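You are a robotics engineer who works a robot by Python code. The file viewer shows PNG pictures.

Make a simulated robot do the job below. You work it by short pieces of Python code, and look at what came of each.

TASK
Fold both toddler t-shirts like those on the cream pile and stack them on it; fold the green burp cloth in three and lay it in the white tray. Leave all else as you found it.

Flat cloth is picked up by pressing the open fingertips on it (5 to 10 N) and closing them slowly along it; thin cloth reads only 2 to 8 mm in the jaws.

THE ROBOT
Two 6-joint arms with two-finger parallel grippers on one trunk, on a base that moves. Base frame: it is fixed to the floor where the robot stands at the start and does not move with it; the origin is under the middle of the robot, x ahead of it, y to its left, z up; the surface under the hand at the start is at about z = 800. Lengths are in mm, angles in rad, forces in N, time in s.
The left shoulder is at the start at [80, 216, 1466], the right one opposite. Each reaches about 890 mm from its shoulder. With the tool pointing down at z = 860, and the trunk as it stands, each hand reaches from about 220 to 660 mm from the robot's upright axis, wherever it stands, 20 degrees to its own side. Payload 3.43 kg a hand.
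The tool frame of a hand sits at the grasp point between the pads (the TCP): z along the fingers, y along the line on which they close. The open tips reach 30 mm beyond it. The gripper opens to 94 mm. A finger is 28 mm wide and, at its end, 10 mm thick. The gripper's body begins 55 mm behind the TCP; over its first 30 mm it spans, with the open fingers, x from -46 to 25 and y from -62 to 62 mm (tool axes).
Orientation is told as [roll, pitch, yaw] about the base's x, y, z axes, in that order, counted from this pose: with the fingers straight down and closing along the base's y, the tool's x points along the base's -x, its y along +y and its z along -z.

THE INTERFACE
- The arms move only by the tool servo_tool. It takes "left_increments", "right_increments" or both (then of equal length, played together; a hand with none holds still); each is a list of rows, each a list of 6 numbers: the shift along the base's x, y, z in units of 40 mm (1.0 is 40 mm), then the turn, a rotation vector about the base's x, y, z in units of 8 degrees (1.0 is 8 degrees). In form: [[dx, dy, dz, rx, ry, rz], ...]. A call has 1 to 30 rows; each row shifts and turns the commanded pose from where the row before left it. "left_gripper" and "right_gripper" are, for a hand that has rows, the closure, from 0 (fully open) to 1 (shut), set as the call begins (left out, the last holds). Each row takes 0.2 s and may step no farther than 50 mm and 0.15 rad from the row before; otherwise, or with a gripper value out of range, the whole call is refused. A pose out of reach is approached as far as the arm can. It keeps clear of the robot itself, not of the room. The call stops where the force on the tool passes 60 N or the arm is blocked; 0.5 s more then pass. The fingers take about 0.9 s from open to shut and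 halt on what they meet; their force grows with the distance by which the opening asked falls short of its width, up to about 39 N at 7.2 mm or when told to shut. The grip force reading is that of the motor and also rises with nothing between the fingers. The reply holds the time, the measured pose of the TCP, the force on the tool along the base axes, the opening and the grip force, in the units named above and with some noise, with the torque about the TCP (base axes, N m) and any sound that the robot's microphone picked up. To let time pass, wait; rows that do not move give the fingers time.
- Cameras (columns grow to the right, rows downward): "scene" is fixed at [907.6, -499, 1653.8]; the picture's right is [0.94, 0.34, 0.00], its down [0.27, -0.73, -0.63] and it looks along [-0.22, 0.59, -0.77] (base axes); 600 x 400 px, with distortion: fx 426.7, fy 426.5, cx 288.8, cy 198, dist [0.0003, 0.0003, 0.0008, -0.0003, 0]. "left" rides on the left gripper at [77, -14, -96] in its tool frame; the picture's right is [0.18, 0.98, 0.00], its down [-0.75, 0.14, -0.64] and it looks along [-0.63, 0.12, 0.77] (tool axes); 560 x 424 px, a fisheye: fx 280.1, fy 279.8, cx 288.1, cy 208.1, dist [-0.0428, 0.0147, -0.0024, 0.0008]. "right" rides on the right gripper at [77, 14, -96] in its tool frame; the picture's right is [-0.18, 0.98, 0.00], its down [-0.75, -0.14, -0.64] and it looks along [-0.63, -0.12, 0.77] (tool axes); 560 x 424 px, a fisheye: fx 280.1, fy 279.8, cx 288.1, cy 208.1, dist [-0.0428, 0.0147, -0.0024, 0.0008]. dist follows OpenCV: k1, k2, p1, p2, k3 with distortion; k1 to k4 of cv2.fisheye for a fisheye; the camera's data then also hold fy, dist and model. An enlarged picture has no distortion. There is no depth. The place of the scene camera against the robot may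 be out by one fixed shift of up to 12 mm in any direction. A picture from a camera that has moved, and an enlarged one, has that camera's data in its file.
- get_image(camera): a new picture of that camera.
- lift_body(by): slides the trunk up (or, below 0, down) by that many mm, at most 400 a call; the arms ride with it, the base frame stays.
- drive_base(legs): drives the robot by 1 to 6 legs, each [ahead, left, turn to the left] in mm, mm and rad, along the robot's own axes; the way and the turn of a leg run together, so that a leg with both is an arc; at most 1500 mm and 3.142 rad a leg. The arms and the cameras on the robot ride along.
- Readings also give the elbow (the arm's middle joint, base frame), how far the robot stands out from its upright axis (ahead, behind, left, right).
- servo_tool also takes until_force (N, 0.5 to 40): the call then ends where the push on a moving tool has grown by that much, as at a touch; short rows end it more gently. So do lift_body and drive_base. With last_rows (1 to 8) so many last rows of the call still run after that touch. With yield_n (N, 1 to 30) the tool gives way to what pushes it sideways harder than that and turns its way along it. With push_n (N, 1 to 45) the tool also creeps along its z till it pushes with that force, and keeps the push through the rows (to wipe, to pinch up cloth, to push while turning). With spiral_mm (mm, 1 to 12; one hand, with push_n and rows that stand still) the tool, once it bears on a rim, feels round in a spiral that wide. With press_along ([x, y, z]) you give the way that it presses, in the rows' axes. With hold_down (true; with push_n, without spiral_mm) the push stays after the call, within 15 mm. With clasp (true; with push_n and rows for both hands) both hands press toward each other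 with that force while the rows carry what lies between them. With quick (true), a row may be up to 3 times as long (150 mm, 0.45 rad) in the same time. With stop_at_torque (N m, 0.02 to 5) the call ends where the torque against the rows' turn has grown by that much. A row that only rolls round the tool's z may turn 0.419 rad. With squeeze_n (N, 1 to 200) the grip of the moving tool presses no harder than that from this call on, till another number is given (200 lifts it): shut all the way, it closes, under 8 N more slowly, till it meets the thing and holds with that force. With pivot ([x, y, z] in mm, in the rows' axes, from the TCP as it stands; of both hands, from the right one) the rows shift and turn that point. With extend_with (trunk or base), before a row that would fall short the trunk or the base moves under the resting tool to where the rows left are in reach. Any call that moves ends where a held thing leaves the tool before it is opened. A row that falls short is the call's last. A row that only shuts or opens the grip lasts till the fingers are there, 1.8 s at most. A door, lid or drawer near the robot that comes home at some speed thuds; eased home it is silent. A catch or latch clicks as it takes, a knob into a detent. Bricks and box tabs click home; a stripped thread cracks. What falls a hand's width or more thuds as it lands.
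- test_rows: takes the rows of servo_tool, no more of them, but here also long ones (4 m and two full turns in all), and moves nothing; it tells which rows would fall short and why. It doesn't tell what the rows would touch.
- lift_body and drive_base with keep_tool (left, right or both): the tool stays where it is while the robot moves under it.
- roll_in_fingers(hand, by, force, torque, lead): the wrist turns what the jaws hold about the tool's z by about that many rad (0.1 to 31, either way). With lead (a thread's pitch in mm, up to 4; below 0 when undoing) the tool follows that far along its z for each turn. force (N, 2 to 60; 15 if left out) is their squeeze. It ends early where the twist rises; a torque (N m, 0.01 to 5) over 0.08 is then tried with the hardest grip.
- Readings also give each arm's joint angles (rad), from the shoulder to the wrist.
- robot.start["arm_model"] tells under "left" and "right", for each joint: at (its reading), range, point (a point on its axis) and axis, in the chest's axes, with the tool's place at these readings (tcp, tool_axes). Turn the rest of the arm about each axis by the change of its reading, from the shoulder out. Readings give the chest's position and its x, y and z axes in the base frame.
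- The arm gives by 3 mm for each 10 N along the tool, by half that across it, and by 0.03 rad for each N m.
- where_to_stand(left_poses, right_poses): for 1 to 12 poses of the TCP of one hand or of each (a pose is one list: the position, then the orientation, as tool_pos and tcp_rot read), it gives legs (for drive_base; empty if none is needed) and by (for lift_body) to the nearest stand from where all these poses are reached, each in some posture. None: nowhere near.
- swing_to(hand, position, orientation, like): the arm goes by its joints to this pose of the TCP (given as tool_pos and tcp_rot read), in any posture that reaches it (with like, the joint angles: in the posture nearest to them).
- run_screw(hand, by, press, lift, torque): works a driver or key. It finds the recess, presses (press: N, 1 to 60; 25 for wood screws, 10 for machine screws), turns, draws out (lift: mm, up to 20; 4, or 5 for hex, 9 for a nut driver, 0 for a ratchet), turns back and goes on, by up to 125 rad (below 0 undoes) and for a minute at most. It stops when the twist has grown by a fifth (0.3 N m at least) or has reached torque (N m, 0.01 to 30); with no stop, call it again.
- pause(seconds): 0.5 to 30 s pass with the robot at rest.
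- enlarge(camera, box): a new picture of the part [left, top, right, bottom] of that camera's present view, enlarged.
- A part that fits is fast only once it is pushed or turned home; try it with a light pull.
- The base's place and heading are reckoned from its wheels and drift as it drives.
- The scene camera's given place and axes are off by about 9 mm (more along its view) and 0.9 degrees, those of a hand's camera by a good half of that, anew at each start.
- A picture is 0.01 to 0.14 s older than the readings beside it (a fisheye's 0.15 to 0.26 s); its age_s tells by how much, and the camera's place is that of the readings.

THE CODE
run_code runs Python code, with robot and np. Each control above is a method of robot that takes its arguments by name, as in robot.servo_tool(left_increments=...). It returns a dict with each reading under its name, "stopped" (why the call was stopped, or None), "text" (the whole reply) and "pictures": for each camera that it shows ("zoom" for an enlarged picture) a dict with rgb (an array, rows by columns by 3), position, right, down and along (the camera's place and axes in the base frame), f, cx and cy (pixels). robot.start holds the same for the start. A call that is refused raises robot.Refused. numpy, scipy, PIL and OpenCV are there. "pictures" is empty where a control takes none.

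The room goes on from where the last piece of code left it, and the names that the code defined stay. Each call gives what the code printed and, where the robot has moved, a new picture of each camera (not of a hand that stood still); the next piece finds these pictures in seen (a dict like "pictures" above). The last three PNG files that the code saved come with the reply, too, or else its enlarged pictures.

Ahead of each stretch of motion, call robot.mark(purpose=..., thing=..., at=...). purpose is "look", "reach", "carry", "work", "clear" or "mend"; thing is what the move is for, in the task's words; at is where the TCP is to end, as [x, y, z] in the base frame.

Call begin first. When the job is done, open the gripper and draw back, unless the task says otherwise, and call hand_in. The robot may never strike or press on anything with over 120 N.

Request:
begin()

```text
The code runs in /workdir/runs/start0.
clock: 0.0
left_tool_pos: [552.0, 319.0, 999.0]
left_tcp_rot: [0.0, 0.002, 0.0]
left_ft_force: [0.0, 0.0, 0.0]
left_ft_torque: [0.0, 0.0, 0.0]
left_gripper_width: 93.9
left_grip_force: 0.1
left_joint angles: [0.216, 0.382, 0.0, 1.497, 0.0, -1.881, -0.216]
left_elbow: [246.0, 252.0, 1143.0]
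right_tool_pos: [378.9, -89.0, 998.7]
right_tcp_rot: [0.0, 0.0, 0.0]
right_ft_force: [0.0, 0.0, 0.0]
right_ft_torque: [0.0, 0.0, 0.0]
right_gripper_width: 93.9
right_grip_force: 0.2
right_joint angles: [-0.4, -0.044, 0.0, 2.054, 0.0, -2.011, 0.401]
right_elbow: [100.0, -207.0, 1102.0]
trunk travel left (down, up): [-797.0, 43.0]
robot x, y, heading: [1.8, -2.7, 0.001]
stands out: [600.0, 330.0, 380.0, 310.0]
chest position: [0.3, 0.1, 1465.5]
chest axes: [[1.0, 0.0, -0.0002], [0.0, 1.0, 0.0], [0.0002, 0.0, 1.0]]
at 0 s; pictures: scene, right, left
```

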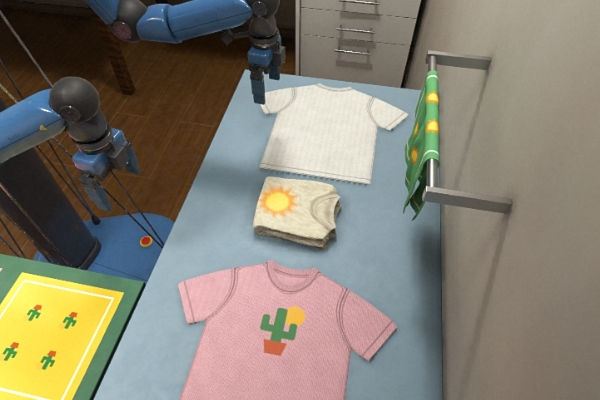

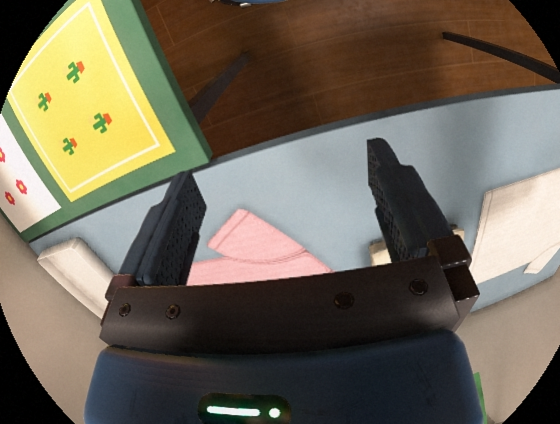

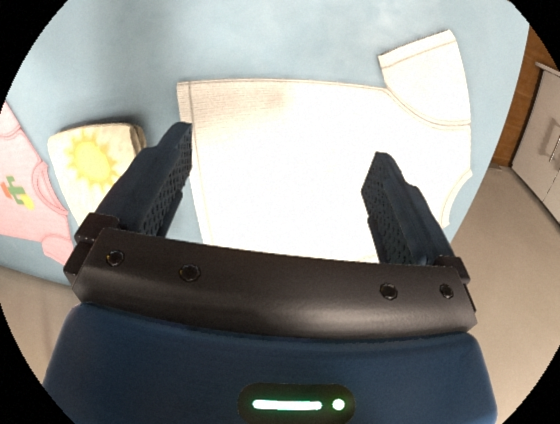

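```python
import json
print(robot.start.keys())
print(robot.start['text'])
for k,v in robot.start['pictures'].items():
    print(k,{a:b for a,b in v.items() if a!='rgb'})
print(robot.start['arm_model'])
r=robot.enlarge(camera='scene',box=[240,160,360,260])
r2=robot.enlarge(camera='scene',box=[360,30,540,240])
r3=robot.enlarge(camera='scene',box=[240,70,420,200])
```

```text
dict_keys(['stopped', 'text', 'clock', 'left_tool_pos', 'left_tcp_rot', 'left_ft_force', 'left_ft_torque', 'left_gripper_width', 'left_grip_force', 'left_joint angles', 'left_elbow', 'right_tool_pos', 'right_tcp_rot', 'right_ft_force', 'right_ft_torque', 'right_gripper_width', 'right_grip_force', 'right_joint angles', 'right_elbow', 'trunk travel left (down, up)', 'robot x, y, heading', 'stands out', 'chest position', 'chest axes', 'pictures', 'arm_model'])
clock: 0.0
left_tool_pos: [552.0, 319.0, 999.0]
left_tcp_rot: [0.0, 0.002, 0.0]
left_ft_force: [0.0, 0.0, 0.0]
left_ft_torque: [0.0, 0.0, 0.0]
left_gripper_width: 93.9
left_grip_force: 0.1
left_joint angles: [0.216, 0.382, 0.0, 1.497, 0.0, -1.881, -0.216]
left_elbow: [246.0, 252.0, 1143.0]
right_tool_pos: [378.9, -89.0, 998.7]
right_tcp_rot: [0.0, 0.0, 0.0]
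right_ft_force: [0.0, 0.0, 0.0]
right_ft_torque: [0.0, 0.0, 0.0]
right_gripper_width: 93.9
right_grip_force: 0.2
right_joint angles: [-0.4, -0.044, 0.0, 2.054, 0.0, -2.011, 0.401]
right_elbow: [100.0, -207.0, 1102.0]
trunk travel left (down, up): [-797.0, 43.0]
robot x, y, heading: [1.8, -2.7, 0.001]
stands out: [600.0, 330.0, 380.0, 310.0]
chest position: [0.3, 0.1, 1465.5]
chest axes: [[1.0, 0.0, -0.0002], [0.0, 1.0, 0.0], [0.0002, 0.0, 1.0]]
scene {'position': array([ 907.6, -499. , 1653.8]), 'right': array([0.9391, 0.3436, 0.    ]), 'down': array([ 0.2663, -0.7277, -0.6321]), 'along': array([-0.2172,  0.5936, -0.7749]), 'f': 426.7, 'cx': 288.8, 'cy': 198.0, 'fy': 426.5, 'dist': array([ 0.0003,  0.0003,  0.0008, -0.0003,  0.    ]), 'model': 'radial', 'age_s': 0.075}
right {'position': array([ 302.4,  -74.7, 1095.4]), 'right': array([ 0.1837,  0.983 , -0.0014]), 'down': array([ 0.7542, -0.14  ,  0.6416]), 'along': array([ 0.6305, -0.1189, -0.7671]), 'f': 280.1, 'cx': 288.1, 'cy': 208.1, 'fy': 279.8, 'dist': array([-0.0428,  0.0147, -0.0024,  0.0008]), 'model': 'fisheye', 'age_s': 0.239}
left {'position': array([ 475.8,  304.9, 1095.8]), 'right': array([-0.1853,  0.9827, -0.0016]), 'down': array([0.7553, 0.1434, 0.6395]), 'along': array([ 0.6286,  0.1173, -0.7688]), 'f': 280.1, 'cx': 288.1, 'cy': 208.1, 'fy': 279.8, 'dist': array([-0.0428,  0.0147, -0.0024,  0.0008]), 'model': 'fisheye', 'age_s': 0.212}
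{'left': {'at': [0.21572, 0.38205, 0.0, 1.49662, 0.00017, -1.88059, -0.21572], 'range': [[-1.8675, 1.8675], [-1.15192, 2.16421], [0.0, 0.0], [0.03491, 2.56563], [-2.86234, 2.86234], [-2.00713, 2.00713], [-3.00197, 3.00197]], 'point': [[79.7, 215.6, 102.1], [79.7, 215.6, 0.2], [119.3, 224.2, -100.6], [245.3, 251.9, -322.2], [350.9, 275.0, -326.7], [551.9, 319.0, -261.2], [551.8, 319.0, -331.2]], 'axis': [[-0.0002, 0.0, 1.0], [0.214, -0.9768, 0.0], [0.0, 0.0, 0.0], [0.214, -0.9768, 0.0], [-0.9308, -0.2039, -0.3033], [0.214, -0.9768, 0.0001], [0.0016, 0.0005, 1.0]], 'slides': [False, False, False, False, False, False, False], 'tcp': [551.6, 318.9, -466.2], 'tool_axes': [[-1.0, 0.0, 0.0016], [0.0, 1.0, -0.0005], [-0.0016, -0.0005, -1.0]]}, 'right': {'at': [-0.40055, -0.04346, 0.0, 2.0546, 0.00035, -2.01062, 0.40143], 'range': [[-1.8675, 1.8675], [-1.15192, 2.16421], [0.0, 0.0], [0.03491, 2.56563], [-2.86234, 2.86234], [-2.00713, 2.00713], [-3.00197, 3.00197]], 'point': [[79.7, -215.7, 102.1], [79.7, -215.7, 0.2], [75.4, -217.5, -108.4], [99.3, -207.4, -363.5], [198.5, -165.4, -353.6], [378.4, -89.3, -261.5], [378.4, -89.2, -331.5]], 'axis': [[0.0002, 0.0, -1.0], [0.3899, -0.9209, 0.0], [0.0, 0.0, 0.0], [0.3899, -0.9209, 0.0], [0.8329, 0.3527, 0.4264], [0.39, -0.9208, -0.0003], [0.0005, 0.0006, -1.0]], 'slides': [False, False, False, False, False, False, False], 'tcp': [378.5, -89.1, -466.5], 'tool_axes': [[-1.0, 0.0008, -0.0005], [0.0008, 1.0, 0.0006], [0.0005, 0.0006, -1.0]]}}
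at 0 s; pictures: 002_zoom.png, 003_zoom.png, 004_zoom.png
```

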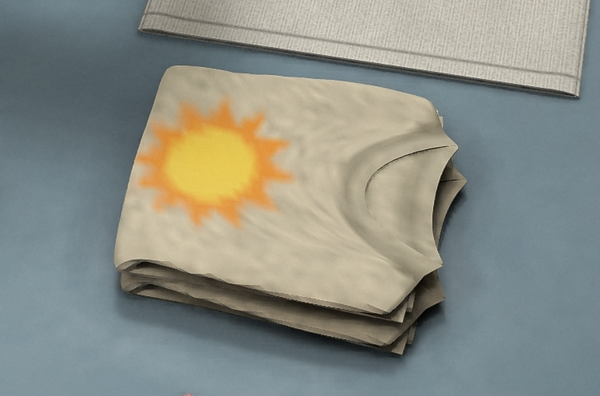

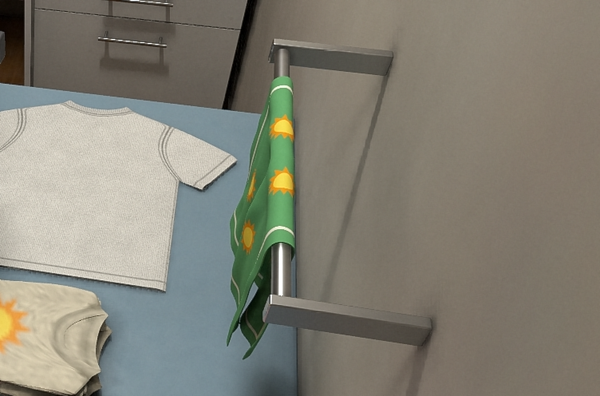

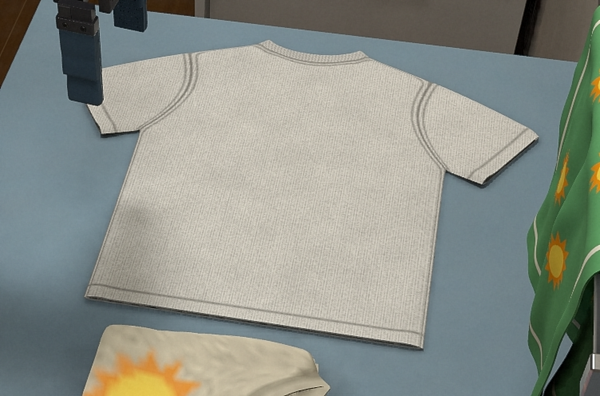

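```python
import cv2
from PIL import Image, ImageDraw
from scipy.spatial.transform import Rotation as Rot
def proj(c,P):
    P=np.asarray(P,float); d=P-c['position']
    x=d@c['right']; y=d@c['down']; z=d@c['along']
    fx=c['f']; fy=c.get('fy',fx)
    if c.get('model')=='fisheye':
        r=np.sqrt(x*x+y*y)+1e-9; th=np.arctan2(r,z); k=c['dist']
        td=th*(1+k[0]*th**2+k[1]*th**4+k[2]*th**6+k[3]*th**8)
        return np.stack([c['cx']+fx*td*x/r,c['cy']+fy*td*y/r],-1)
    zz=np.where(z>1,z,1e-6)
    a=x/zz;b=y/zz
    if c.get('model')=='radial':
        k1,k2,p1,p2,k3=c['dist']; r2=a*a+b*b; s=1+k1*r2+k2*r2*r2
        a,b=a*s+2*p1*a*b+p2*(r2+2*a*a), b*s+p1*(r2+2*b*b)+2*p2*a*b
    return np.stack([c['cx']+fx*a,c['cy']+fy*b],-1)
def ray(c,uv):
    fx=c['f']; fy=c.get('fy',fx)
    a=(uv[0]-c['cx'])/fx; b=(uv[1]-c['cy'])/fy
    if c.get('model')=='fisheye':
        td=np.hypot(a,b)+1e-12; th=td; k=c['dist']
        for _ in range(20): th=td/(1+k[0]*th**2+k[1]*th**4+k[2]*th**6+k[3]*th**8)
        v=np.array([np.sin(th)*a/td,np.sin(th)*b/td,np.cos(th)])
    else:
        if c.get('model')=='radial':
            p=cv2.undistortPoints(np.array([[[a,b]]],float),np.eye(3),np.array(c['dist'],float))[0,0]; a,b=p
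        v=np.array([a,b,1.])
    d=v[0]*c['right']+v[1]*c['down']+v[2]*c['along']
    return d/np.linalg.norm(d)
def bp(c,uv,z=800):
    d=ray(c,uv); t=(z-c['position'][2])/d[2]
    return c['position']+t*d
def tri(obs):
    A=np.zeros((3,3));b=np.zeros(3)
    for c,uv in obs:
        d=ray(c,uv); M=np.eye(3)-np.outer(d,d); A+=M; b+=M@c['position']
    P=np.linalg.solve(A,b)
    return P,[float(np.linalg.norm(np.cross(P-c['position'],ray(c,uv)))) for c,uv in obs]
def ortho(c,xr,yr,z=800,s=1.0,grid=50,name=None,marks=None):
    # image: up=+x, left=+y
    H=int((xr[1]-xr[0])*s);W=int((yr[1]-yr[0])*s)
    X=xr[1]-np.arange(H)/s; Y=yr[1]-np.arange(W)/s
    P=np.stack(np.broadcast_arrays(X[:,None],Y[None,:],np.array(z,float)),-1)
    uv=proj(c,P).astype(np.float32)
    im=cv2.remap(np.ascontiguousarray(c['rgb']),uv[...,0],uv[...,1],cv2.INTER_CUBIC)
    I=Image.fromarray(im).convert('RGB'); D=ImageDraw.Draw(I,'RGBA')
    if grid:
        for x in range(int(np.ceil(xr[0]/grid))*grid,int(xr[1])+1,grid):
            v=(xr[1]-x)*s; D.line([(0,v),(W,v)],fill=(255,0,0,60)); D.text((2,v),str(x),fill=(255,0,0,255))
        for y in range(int(np.ceil(yr[0]/grid))*grid,int(yr[1])+1,grid):
            u=(yr[1]-y)*s; D.line([(u,0),(u,H)],fill=(255,0,0,60)); D.text((u+2,2),str(y),fill=(255,0,0,255))
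    for m in (marks or []):
        u=(yr[1]-m[1])*s; v=(xr[1]-m[0])*s
        D.ellipse([u-3,v-3,u+3,v+3],outline=(0,0,255,255))
    if name: I.save(name)
    return I
S0=robot.start['pictures']
ortho(S0['scene'],(100,1050),(-700,800),s=0.8,grid=100,name='o1.png')
ortho(S0['right'],(-100,800),(-1200,400),s=0.75,grid=100,name='o2.png')
ortho(S0['left'],(350,1050),(-400,800),s=1,grid=100,name='o3.png')
```

```text
at 0 s; pictures: o1.png, o2.png, o3.png
```

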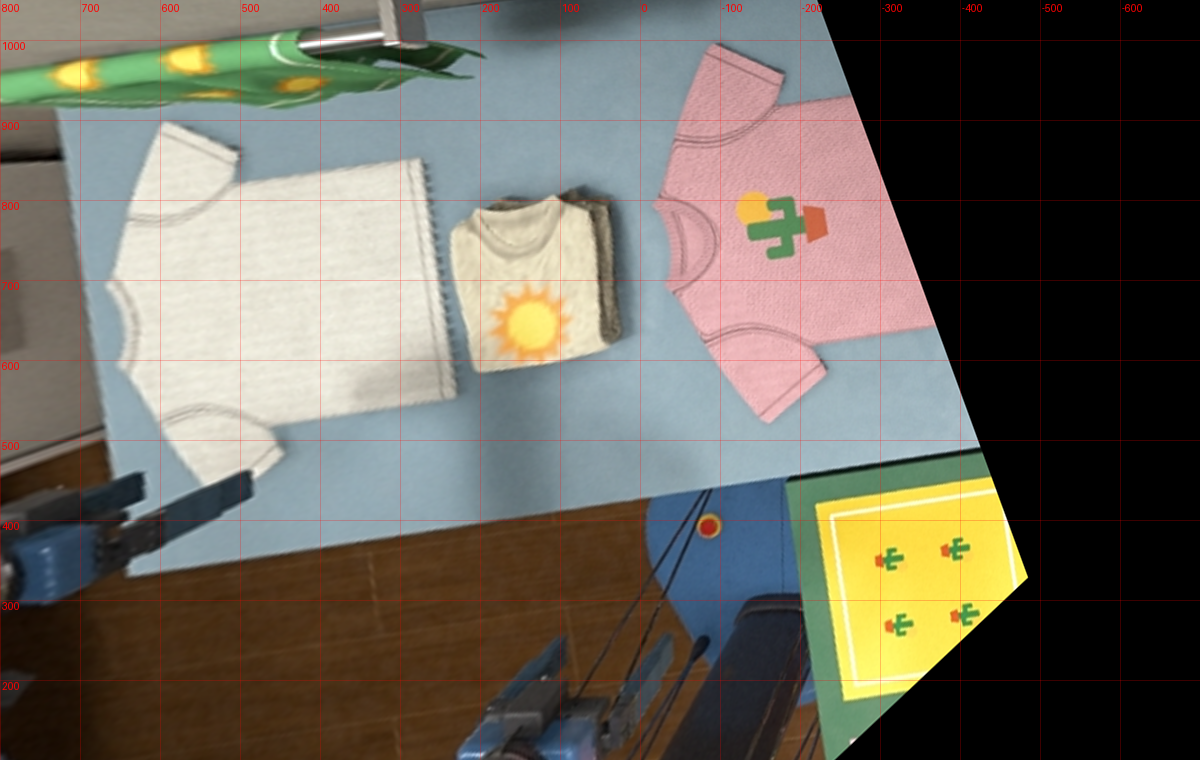

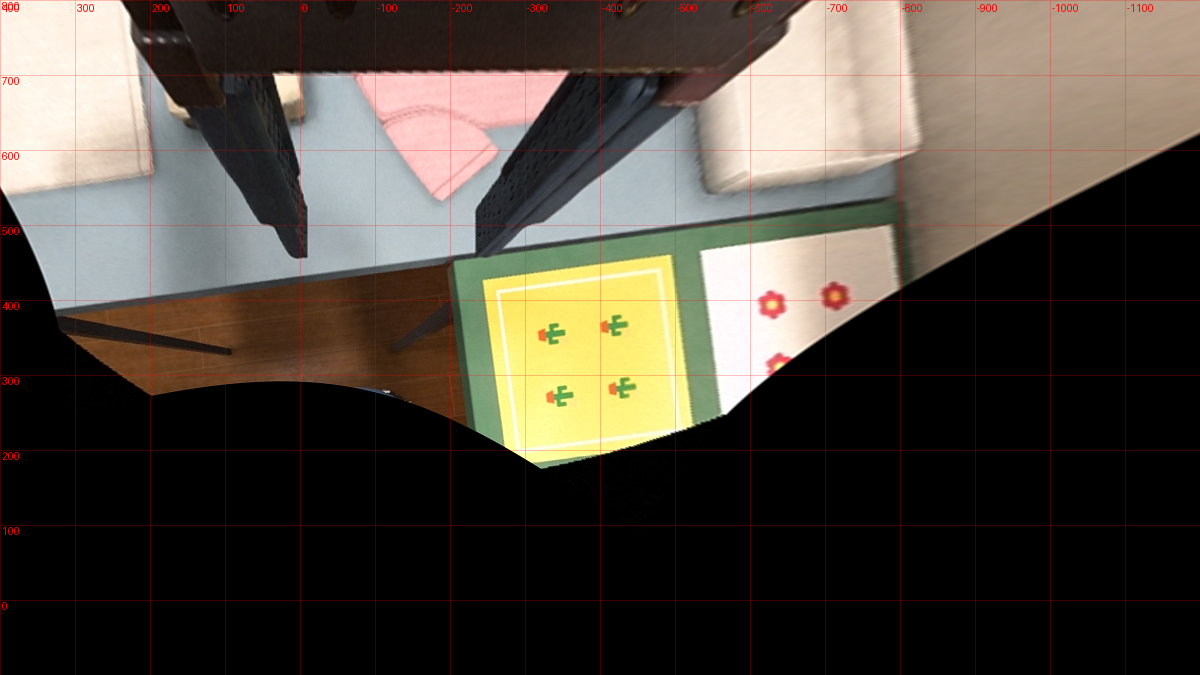

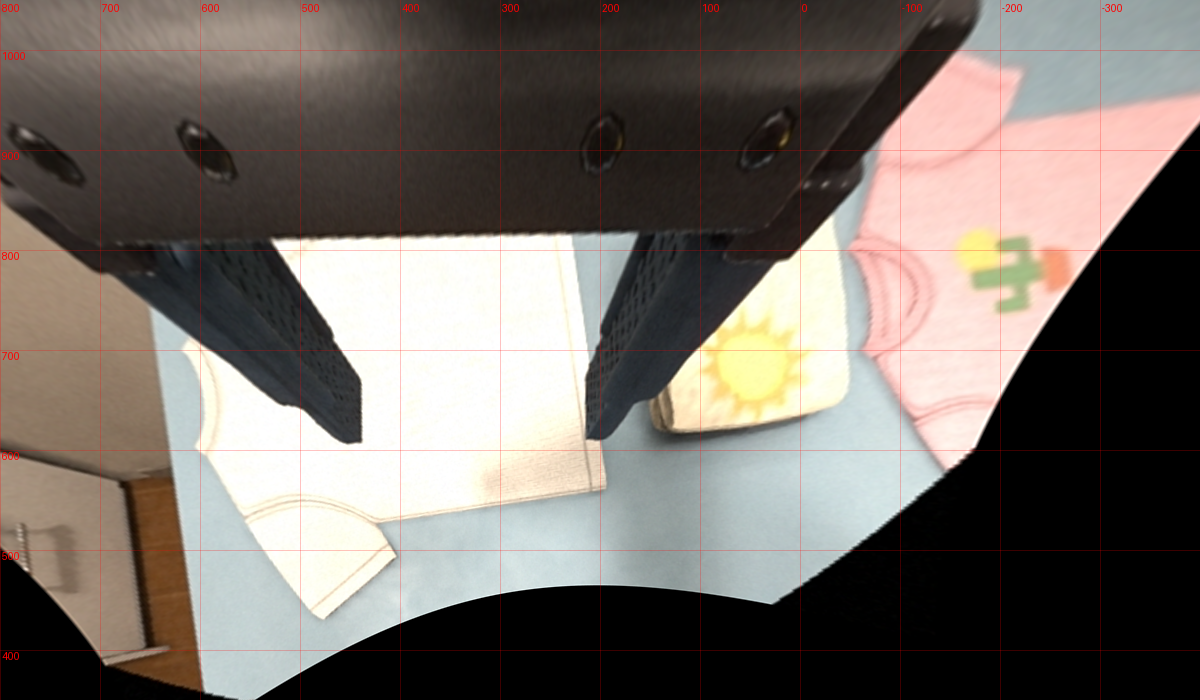

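```python
zs_pile=r['pictures']['zoom']; zs_rail=r2['pictures']['zoom']; zs_white=r3['pictures']['zoom']
zl1=robot.enlarge(camera='left',box=[0,90,200,260])['pictures']['zoom']
zr1=robot.enlarge(camera='right',box=[0,190,170,330])['pictures']['zoom']
zr2=robot.enlarge(camera='right',box=[350,140,560,330])['pictures']['zoom']
print({a:b for a,b in zl1.items() if a!='rgb'},zl1['rgb'].shape)
```

```text
{'position': array([ 475.8,  304.9, 1095.8]), 'right': array([-0.1853,  0.9827, -0.0016]), 'down': array([0.7553, 0.1434, 0.6395]), 'along': array([ 0.6286,  0.1173, -0.7688]), 'f': 226.1, 'cx': 484.7, 'cy': 484.7, 'age_s': 0.212} (560, 560, 3)
at 0 s; pictures: 005_zoom.png, 006_zoom.png, 007_zoom.png
```

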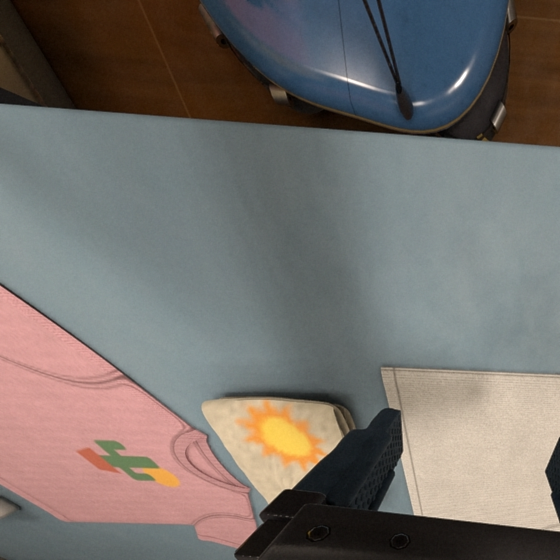

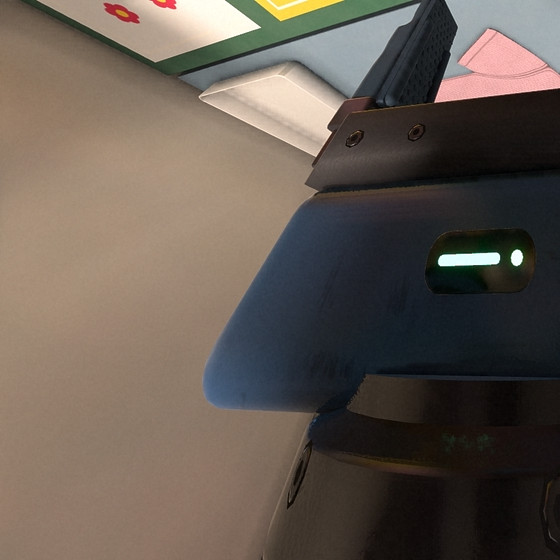

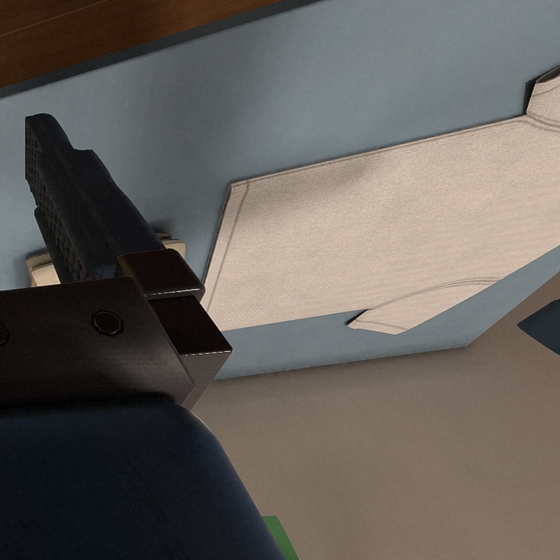

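```python
zs_pink=robot.enlarge(camera='scene',box=[165,240,405,400])['pictures']['zoom']
zs_p2=robot.enlarge(camera='scene',box=[245,205,345,255])['pictures']['zoom']
zl2=robot.enlarge(camera='left',box=[40,110,160,200])['pictures']['zoom']
```

```text
at 0 s; pictures: 008_zoom.png, 009_zoom.png, 010_zoom.png
```

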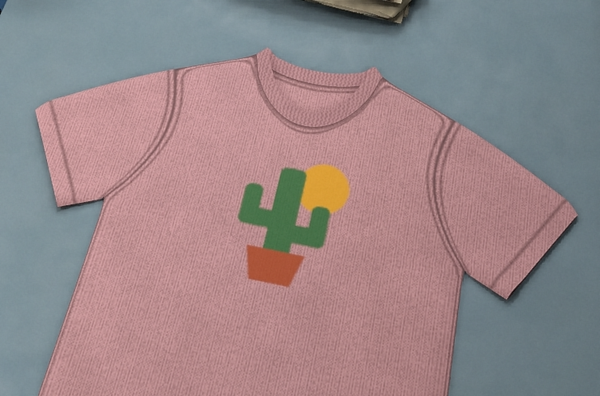

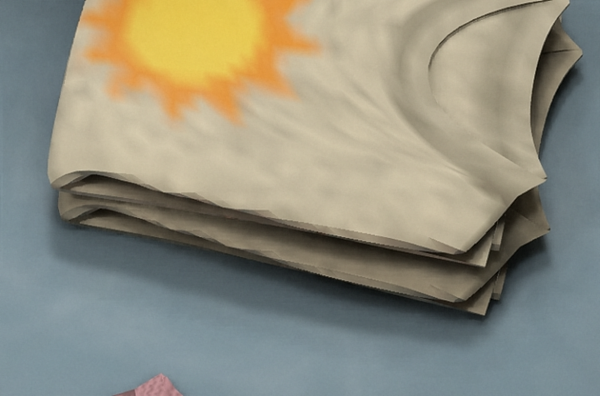

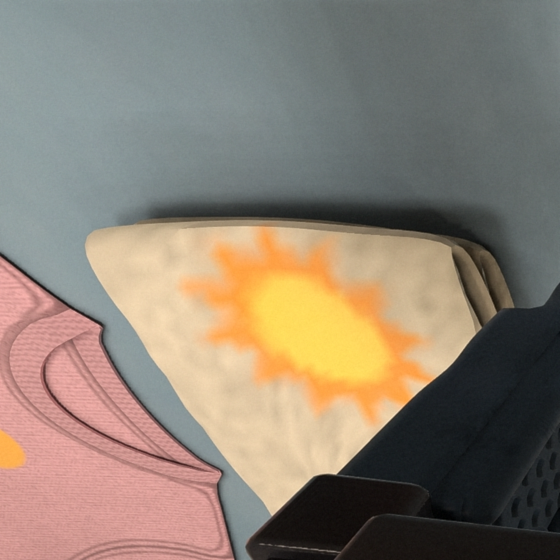

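```python
zs_side=robot.enlarge(camera='scene',box=[0,200,240,400])['pictures']['zoom']
zs_g=robot.enlarge(camera='scene',box=[370,130,490,230])['pictures']['zoom']
zl3=robot.enlarge(camera='left',box=[350,10,550,240])['pictures']['zoom']
```

```text
at 0 s; pictures: 011_zoom.png, 012_zoom.png, 013_zoom.png
```

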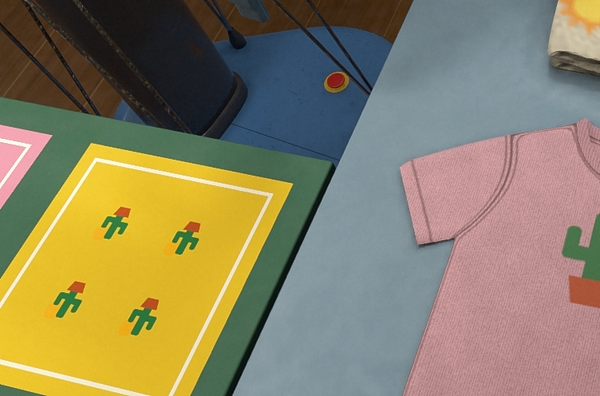

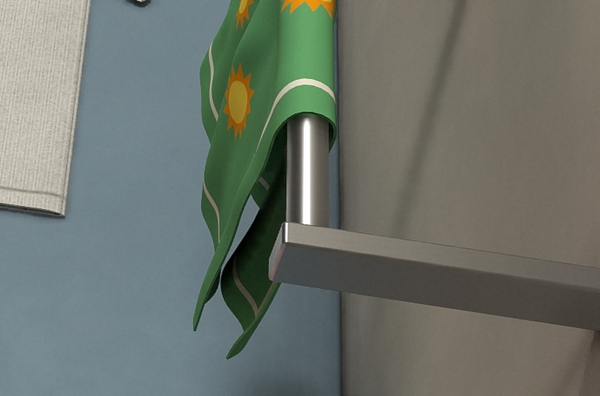

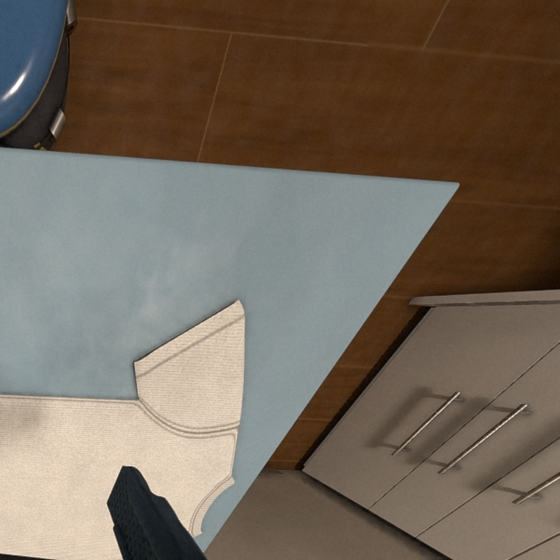

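```python
zs_rf=robot.enlarge(camera='scene',box=[60,140,165,220])['pictures']['zoom']
zs_lf=robot.enlarge(camera='scene',box=[215,45,320,115])['pictures']['zoom']
zr3=robot.enlarge(camera='right',box=[130,110,340,290])['pictures']['zoom']
for z,t in ((zs_rf,robot.start['right_tool_pos']),(zs_lf,robot.start['left_tool_pos'])):
    t=np.array(t)
    for dy in (-57,-47,47,57):
        print(dy,[proj(z,t+[dx,dy,-30]).round(0) for dx in (-14,14)])
```

```text
-57 [array([217., 365.]), array([275., 384.])]
-47 [array([231., 347.]), array([289., 365.])]
47 [array([362., 186.]), array([418., 203.])]
57 [array([375., 170.]), array([430., 187.])]
-57 [array([226., 367.]), array([285., 382.])]
-47 [array([235., 354.]), array([293., 368.])]
47 [array([313., 233.]), array([369., 245.])]
57 [array([321., 220.]), array([377., 233.])]
at 0 s; pictures: 014_zoom.png, 015_zoom.png, 016_zoom.png
```

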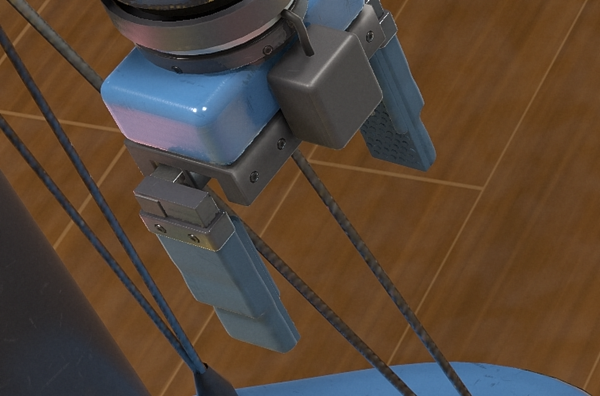

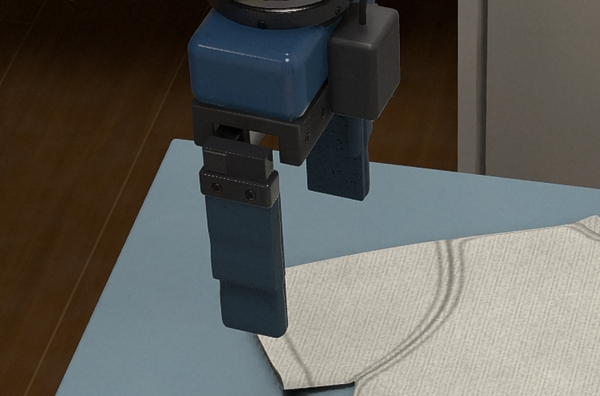

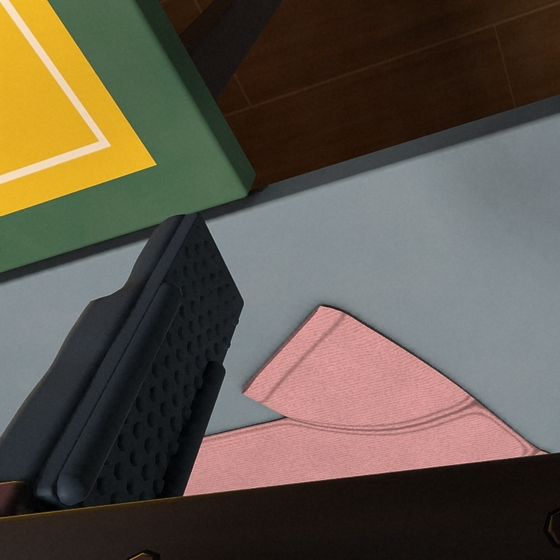

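```python
from scipy.optimize import least_squares
CAL={'scene':np.zeros(6),'left':np.zeros(6),'right':np.zeros(6)}
def fix(c,name,p=None):
    p=CAL[name] if p is None else p
    A=np.stack([c['right'],c['down'],c['along']],1)
    U,_,Vt=np.linalg.svd(A); A=U@Vt
    B=A@Rot.from_rotvec(np.radians(p[3:])).as_matrix()
    d=dict(c); d['position']=c['position']+A@p[:3]; d['right'],d['down'],d['along']=B[:,0],B[:,1],B[:,2]
    return d
s_,l_,r_='scene','left','right'
PTS={ # name: (zclass, obs)
'w_hem_near':('c',[(s_,zs_white,(85,297)),(l_,zl1,(381,368)),(r_,zr2,(231,184))]),
'w_pit_near':('c',[(s_,zs_lf,(355,382)),(l_,zl3,(138,400)),(r_,zr2,(526,114))]),
'w_slv_near_lo':('c',[(s_,zs_lf,(284,389)),(l_,zl3,(135,362)),(r_,zr2,(535,81))]),
'w_col_near':('c',[(s_,zs_white,(268,41)),(l_,zl3,(235,481))]),
'w_col_far':('c',[(s_,zs_white,(362,52)),(l_,zl3,(201,533))]),
'w_slv_far_hi':('c',[(s_,zs_white,(539,139)),(r_,zr2,(398,334))]),
'w_slv_far_lo':('c',[(s_,zs_white,(483,183)),(r_,zr2,(352,327))]),
'p_slv_near_hi':('c',[(s_,zs_pink,(36,110)),(r_,zr3,(321,306))]),
'p_slv_near_lo':('c',[(s_,zs_pink,(57,206)),(r_,zr3,(243,392))]),
'p_pit_near':('c',[(s_,zs_pink,(104,199)),(r_,zr3,(286,417))]),
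'p_col_near':('c',[(s_,zs_pink,(268,48)),(l_,zl2,(103,326))]),
'p_col_far':('c',[(s_,zs_pink,(377,67)),(l_,zl2,(221,471))]),
'p_slv_far_lo':('c',[(s_,zs_pink,(505,298)),(l_,zl1,(196,540))]),
'p_pit_far':('c',[(s_,zs_pink,(464,272)),(l_,zl1,(193,524))]),
'tab_corner':('t',[(s_,zs_lf,(173,138)),(l_,zl3,(459,183))]),
'yel':('f',[(s_,zs_side,(294,183)),(r_,zr3,(157,165))]),
'yel2':('f',[(s_,zs_side,(273,194)),(r_,zr3,(111,147))]),
}
KNOWN=[(s_,zs_rf,(255,346),(378.9,-89-55,968.7)),(s_,zs_rf,(397,165),(378.9,-42,968.7)),(s_,zs_lf,(253,333),(552,264,969)),(s_,zs_lf,(335,196),(552,366,969))]
def bundle(ztab=None,verbose=True):
    names=list(PTS)
    x0=np.concatenate([CAL[s_],CAL[l_],CAL[r_],[800]]+[bp(fix(PTS[n][1][-1][1],PTS[n][1][-1][0]),PTS[n][1][-1][2]) for n in names])
    def res(x):
        cal={s_:x[:6],l_:x[6:12],r_:x[12:18]}; zt=x[18]; out=[]
        out+=list(cal[s_]/np.array([7,7,10,.6,.6,.6]))
        for k in (l_,r_): out+=list(cal[k]/np.array([3,3,4,.35,.35,.35]))
        out.append((zt-800)/10 if ztab is None else (zt-ztab)/0.7)
        for i,n in enumerate(names):
            P=x[19+3*i:22+3*i]
            for cn,c,uv in PTS[n][1]:
                cc=fix(c,cn,cal[cn]); d=ray(cc,uv); v=P-cc['position']
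                out+=list(np.cross(d,v/np.linalg.norm(v))/0.0018)
            if PTS[n][0]=='c': out.append((P[2]-zt-4)/2)
            if PTS[n][0]=='t': out.append((P[2]-zt)/1)
        for cn,c,uv,P in KNOWN:
            cc=fix(c,cn,cal[cn]); d=ray(cc,uv); v=np.array(P)-cc['position']
            out+=list(np.cross(d,v)/1.5)
        return np.array(out)
    so=least_squares(res,x0,loss='soft_l1')
    x=so.x; CAL[s_],CAL[l_],CAL[r_]=x[:6],x[6:12],x[12:18]
    if verbose:
        print(so.cost,{k:v.round(2) for k,v in CAL.items()},x[18])
        for i,n in enumerate(names): print(n,x[19+3*i:22+3*i].round(1))
    return x
np.set_printoptions(suppress=True,precision=2,linewidth=150)
x=bundle()
```

```text
15.025156549260366 {'scene': array([ 0.77,  0.79, -4.31, -0.95, -0.1 ,  0.59]), 'left': array([ 0.8 ,  4.04,  3.36, -0.17,  0.11,  0.5 ]), 'right': array([ 5.1 ,  0.65, -0.35,  0.45,  0.14,  0.05])} 799.6968743526933
w_hem_near [566.5 200.3 803.7]
w_pit_near [533.  427.3 803.3]
w_slv_near_lo [499.6 408.5 803.7]
w_col_near [608.5 608.6 802.8]
w_col_far [708.9 621.3 803.1]
w_slv_far_hi [909.1 544.4 803.8]
w_slv_far_lo [870.6 461.9 805.4]
p_slv_near_hi [ 529.2 -179.8  803.9]
p_slv_near_lo [ 590.1 -252.2  805.1]
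p_pit_near [ 622.3 -233.5  803. ]
p_col_near [701.1 -51.  803. ]
p_col_far [799.1 -38.1 802.9]
p_slv_far_lo [ 960.6 -202.1  810.2]
p_pit_far [ 921.8 -191.7  802.8]
tab_corner [350.3 600.3 799.7]
yel [ 426.4 -235.   801.7]
yel2 [ 413.  -253.1  801.7]
at 0 s; pictures: none, as the robot has not moved
```

```python
sc=fix(S0['scene'],s_)
a=bp(sc,(246,70));b=bp(sc,(94,399))
print(a,b,np.degrees(np.arctan2(b[0]-a[0],a[1]-b[1])))
print([bp(fix(zs_white,s_),p,804) for p in [(85,297),(140,131),(423,347),(446,171)]])
TH=np.radians(7.45)
RT=Rot.from_euler('z',TH).as_matrix()
def T2B(p):
    p=np.asarray(p,float); return p@RT.T
def B2T(p):
    p=np.asarray(p,float); return p@RT
def tcam(c,name):
    d=fix(c,name)
    for k in ('position','right','down','along'): d[k]=B2T(d[k])
    return d
ortho(tcam(S0['scene'],s_),(100,1100),(-800,700),z=803,s=0.8,grid=100,name='o1.png')
ortho(tcam(S0['right'],r_),(100,1100),(-1100,400),z=803,s=0.8,grid=100,name='o2.png')
ortho(tcam(zl1,l_),(300,1100),(-1100,400),z=803,s=0.8,grid=100,name='o3.png')
names=list(PTS)
for i,n in enumerate(names): print(n,B2T(x[19+3*i:22+3*i]).round(1))
print('sun',tri([(tcam(zs_pile,s_),(211,163)),(tcam(zl2,l_),(320,327))]))
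```

```text
[355.46 599.39 800.  ] [ 493.31 -439.12  800.  ] 7.561097390503378
[array([566.19, 200.96, 804.  ]), array([533.77, 425.46, 804.  ]), array([861.93, 243.2 , 804.  ]), array([832.82, 467.86, 804.  ])]
w_hem_near [587.7 125.2 803.7]
w_pit_near [583.9 354.6 803.3]
w_slv_near_lo [548.3 340.3 803.7]
w_col_near [682.2 524.6 802.8]
w_col_far [783.5 524.1 803.1]
w_slv_far_hi [972.  421.9 803.8]
w_slv_far_lo [923.1 345.1 805.4]
p_slv_near_hi [ 501.5 -246.9  803.9]
p_slv_near_lo [ 552.5 -326.6  805.1]
p_pit_near [ 586.8 -312.2  803. ]
p_col_near [ 688.5 -141.5  803. ]
p_col_far [ 787.5 -141.4  802.9]
p_slv_far_lo [ 926.3 -324.9  810.2]
p_pit_far [ 889.2 -309.6  802.8]
tab_corner [425.1 549.8 799.7]
yel [ 392.4 -288.3  801.7]
yel2 [ 376.7 -304.5  801.7]
sun (array([666.88,  -0.59, 835.52]), [1.631137475533621, 1.6311374755335908])
at 0 s; pictures: o1.png, o2.png, o3.png
```

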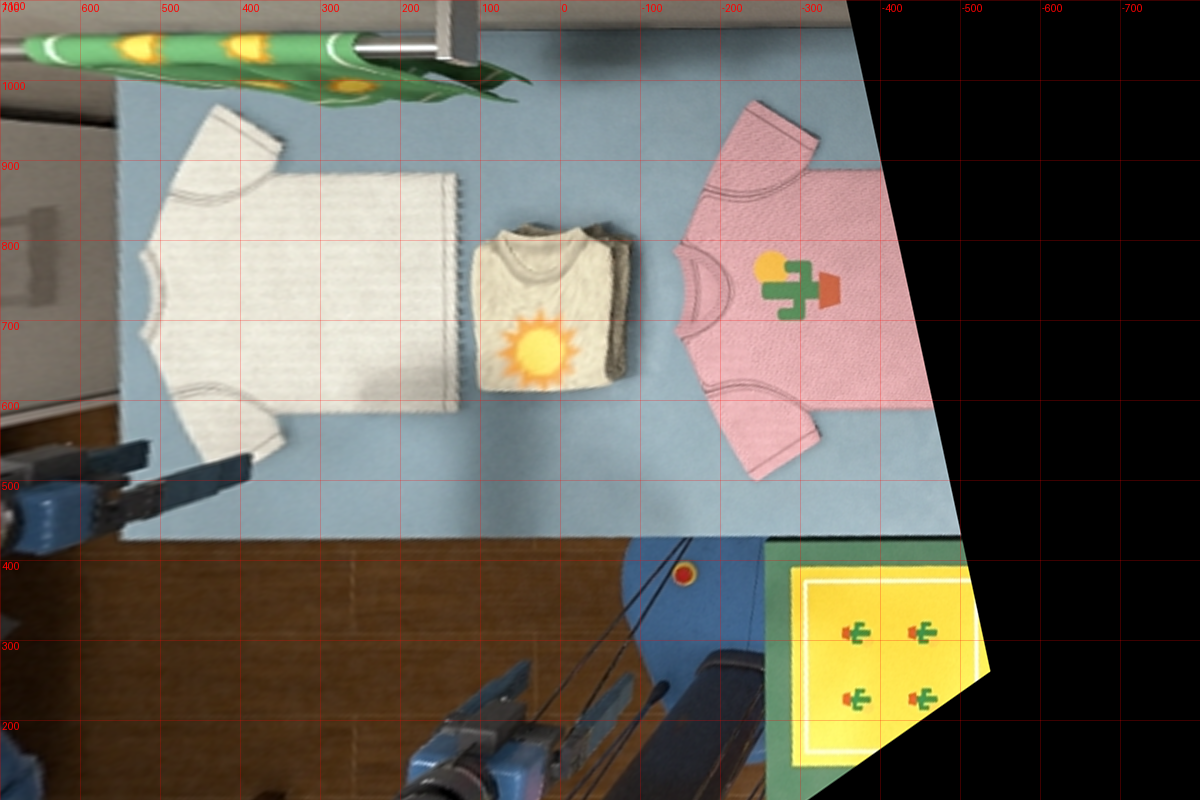

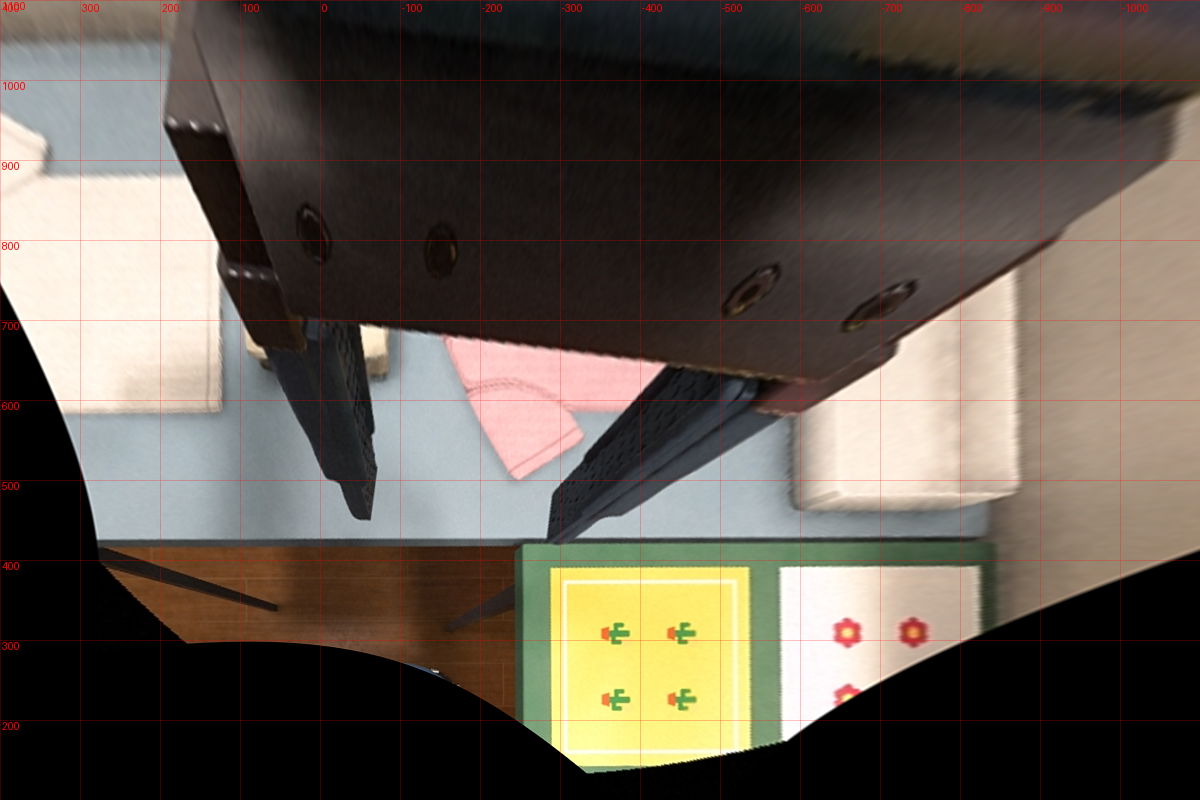

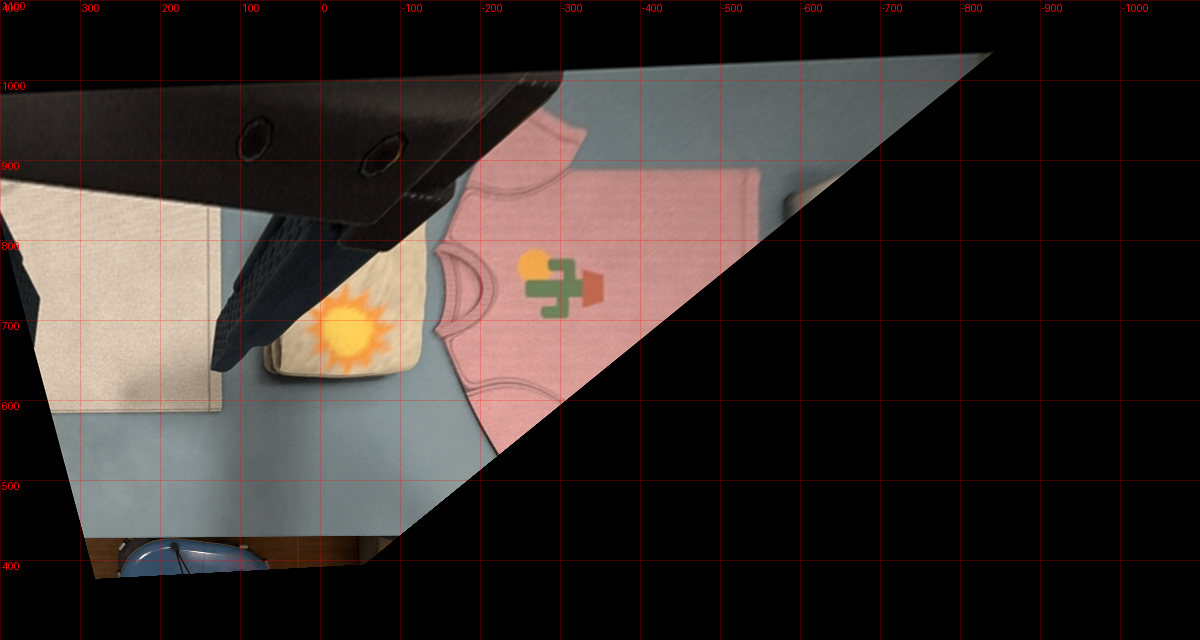

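```python
zs_rob=robot.enlarge(camera='scene',box=[0,0,300,300])['pictures']['zoom']
zl4=robot.enlarge(camera='left',box=[100,0,460,120])['pictures']['zoom']
zr4=robot.enlarge(camera='right',box=[440,330,540,424])['pictures']['zoom']
print('rod foot',tri([(fix(zs_side,s_),(237,40)),(fix(zl1,l_),(404,104))]))
def onplane(c,uv,ax,val):
    d=ray(c,uv); return c['position']+d*(val-c['position'][ax])/d[ax]
c=tcam(zs_rail,s_)
for p in [(431,320),(429,346),(392,52),(390,74)]: print(onplane(c,p,0,1065),onplane(c,p,0,1075))
print(c['position'])
```

```text
rod foot (array([180.13,  85.3 , 521.61]), [134.98812357839608, 134.98812357839594])
[1065.   -180.85 1172.77] [1075.   -161.81 1151.57]
[1065.   -199.52 1164.23] [1075.   -181.29 1142.66]
[1065.    188.08 1165.9 ] [1075.    223.28 1144.4 ]
[1065.    164.21 1155.37] [1075.    198.37 1133.41]
[ 836.72 -615.56 1656.64]
at 0 s; pictures: 017_zoom.png, 018_zoom.png, 019_zoom.png
```

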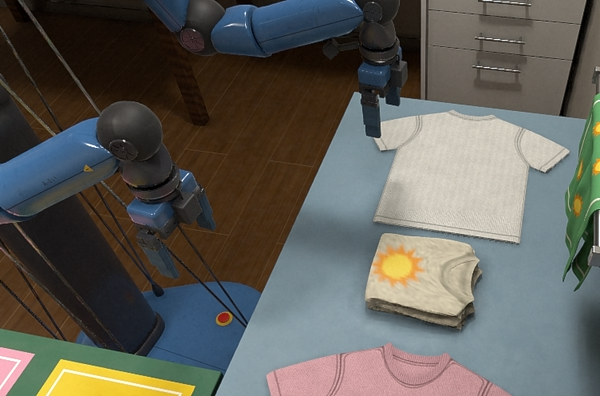

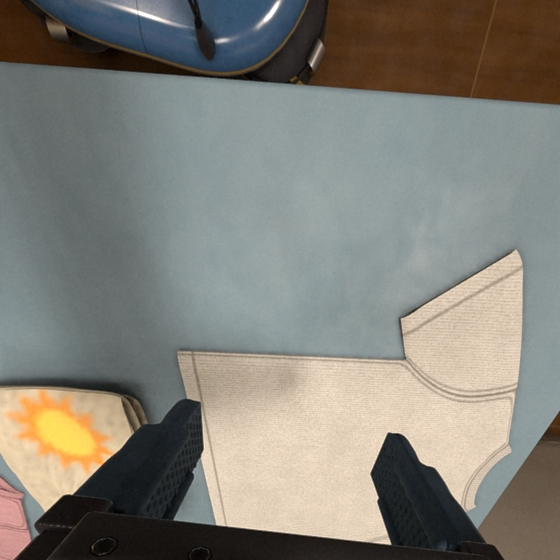

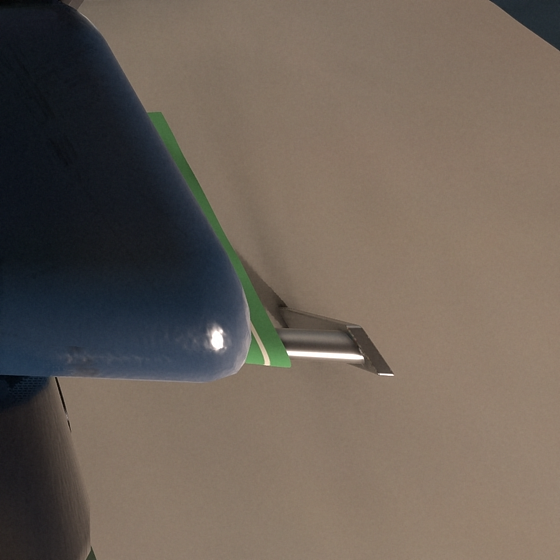

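```python
c=tcam(zs_rail,s_); c2=tcam(zr4,r_)
print('bar end',tri([(c,(282,54)),(c2,(355,343))]))
print('cloth top far',tri([(c,(283,77)),(c2,(288,366))]))
print('cloth low far',tri([(c,(232,215)),(c2,(161,112))]))
print('bracket front top',tri([(c,(273,40)),(c2,(393,375))]))
print('bracket wall bottom',tri([(c,(390,74)),(c2,(282,308))]))
# robot rods
c=fix(zs_rob,s_)
for z in (200,250,300):
    print(z,'rodfoot scene',bp(c,(158,292),z),'estop',bp(c,(224,319),z),'col',bp(c,(163,330),z),'left cam foot',bp(fix(zl4,l_),(206,53),z))
ortho(tcam(zs_pile,s_),(590,850),(-130,130),z=835,s=3,grid=20,name='o1.png')
AM=robot.start['arm_model']
def fk(h,q):
    m=AM[h]; Rr=np.eye(3); t=np.zeros(3); pts=[]
    for i in range(7):
        p=np.array(m['point'][i]); a=np.array(m['axis'][i]); pts.append(Rr@p+t)
        if np.linalg.norm(a)<.5: continue
        Ri=Rot.from_rotvec(a/np.linalg.norm(a)*(q[i]-m['at'][i])).as_matrix()
        t=t+Rr@(p-Ri@p); Rr=Rr@Ri
    return Rr@np.array(m['tcp'])+t, Rr@np.array(m['tool_axes']).T, pts
print(fk('left',[0]*7)); print(fk('right',[0]*7))
print(robot.where_to_stand(left_poses=[list(T2B([950,410,830]))+[0,0,TH]],right_poses=[list(T2B([870,150,830]))+[0,0,TH]])['text'])
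```

```text
bar end (array([ 955.14,  170.48, 1157.45]), [2.419299652881096, 2.4192996528813207])
cloth top far (array([ 953.42,  110.96, 1169.98]), [2.169877474641045, 2.1698774746411438])
cloth low far (array([939.43, 113.03, 993.16]), [12.409200215309138, 12.409200215309143])
bracket front top (array([ 942.71,  176.  , 1169.79]), [1.765257686947698, 1.7652576869475052])
bracket wall bottom (array([1068.39,  173.24, 1147.56]), [1.7466381396979693, 1.7466381396979875])
200 rodfoot scene [-207.8  191.2  200. ] estop [ 44.38 172.99 200.  ] col [-109.09   77.36  200.  ] left cam foot [213.19  86.93 200.  ]
250 rodfoot scene [-169.44  167.41  250.  ] estop [ 74.08 149.83 250.  ] col [-74.13  57.48 250.  ] left cam foot [228.13  99.2  250.  ]
300 rodfoot scene [-131.09  143.62  300.  ] estop [103.77 126.66 300.  ] col [-39.17  37.6  300.  ] left cam foot [243.06 111.46 300.  ]
(array([  79.92,  215.59, -884.75]), array([[-1.,  0.,  0.],
       [ 0.,  1.,  0.],
       [-0.,  0., -1.]]), [array([ 79.7, 215.6, 102.1]), array([ 79.7, 215.6,   0.2]), array([  79.72,  215.54, -108.44]), array([ 116.81,  215.64, -362.16]), array([  79.77,  215.61, -463.81]), array([  79.84,  215.58, -679.75]), array([  79.87,  215.62, -749.75])])
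(array([  79.93, -215.59, -884.86]), array([[-1.,  0.,  0.],
       [ 0.,  1.,  0.],
       [-0.,  0., -1.]]), [array([  79.7, -215.7,  102.1]), array([  79.7 , -215.69,    0.2 ]), array([  79.76, -215.66, -108.5 ]), array([ 116.77, -215.66, -362.23]), array([  79.81, -215.65, -463.9 ]), array([  79.87, -215.7 , -679.86]), array([  79.87, -215.62, -749.86])])
legs: [[225.0, 225.0, 0.0]]
by: -300.0
at 0 s; pictures: scene, o1.png
```

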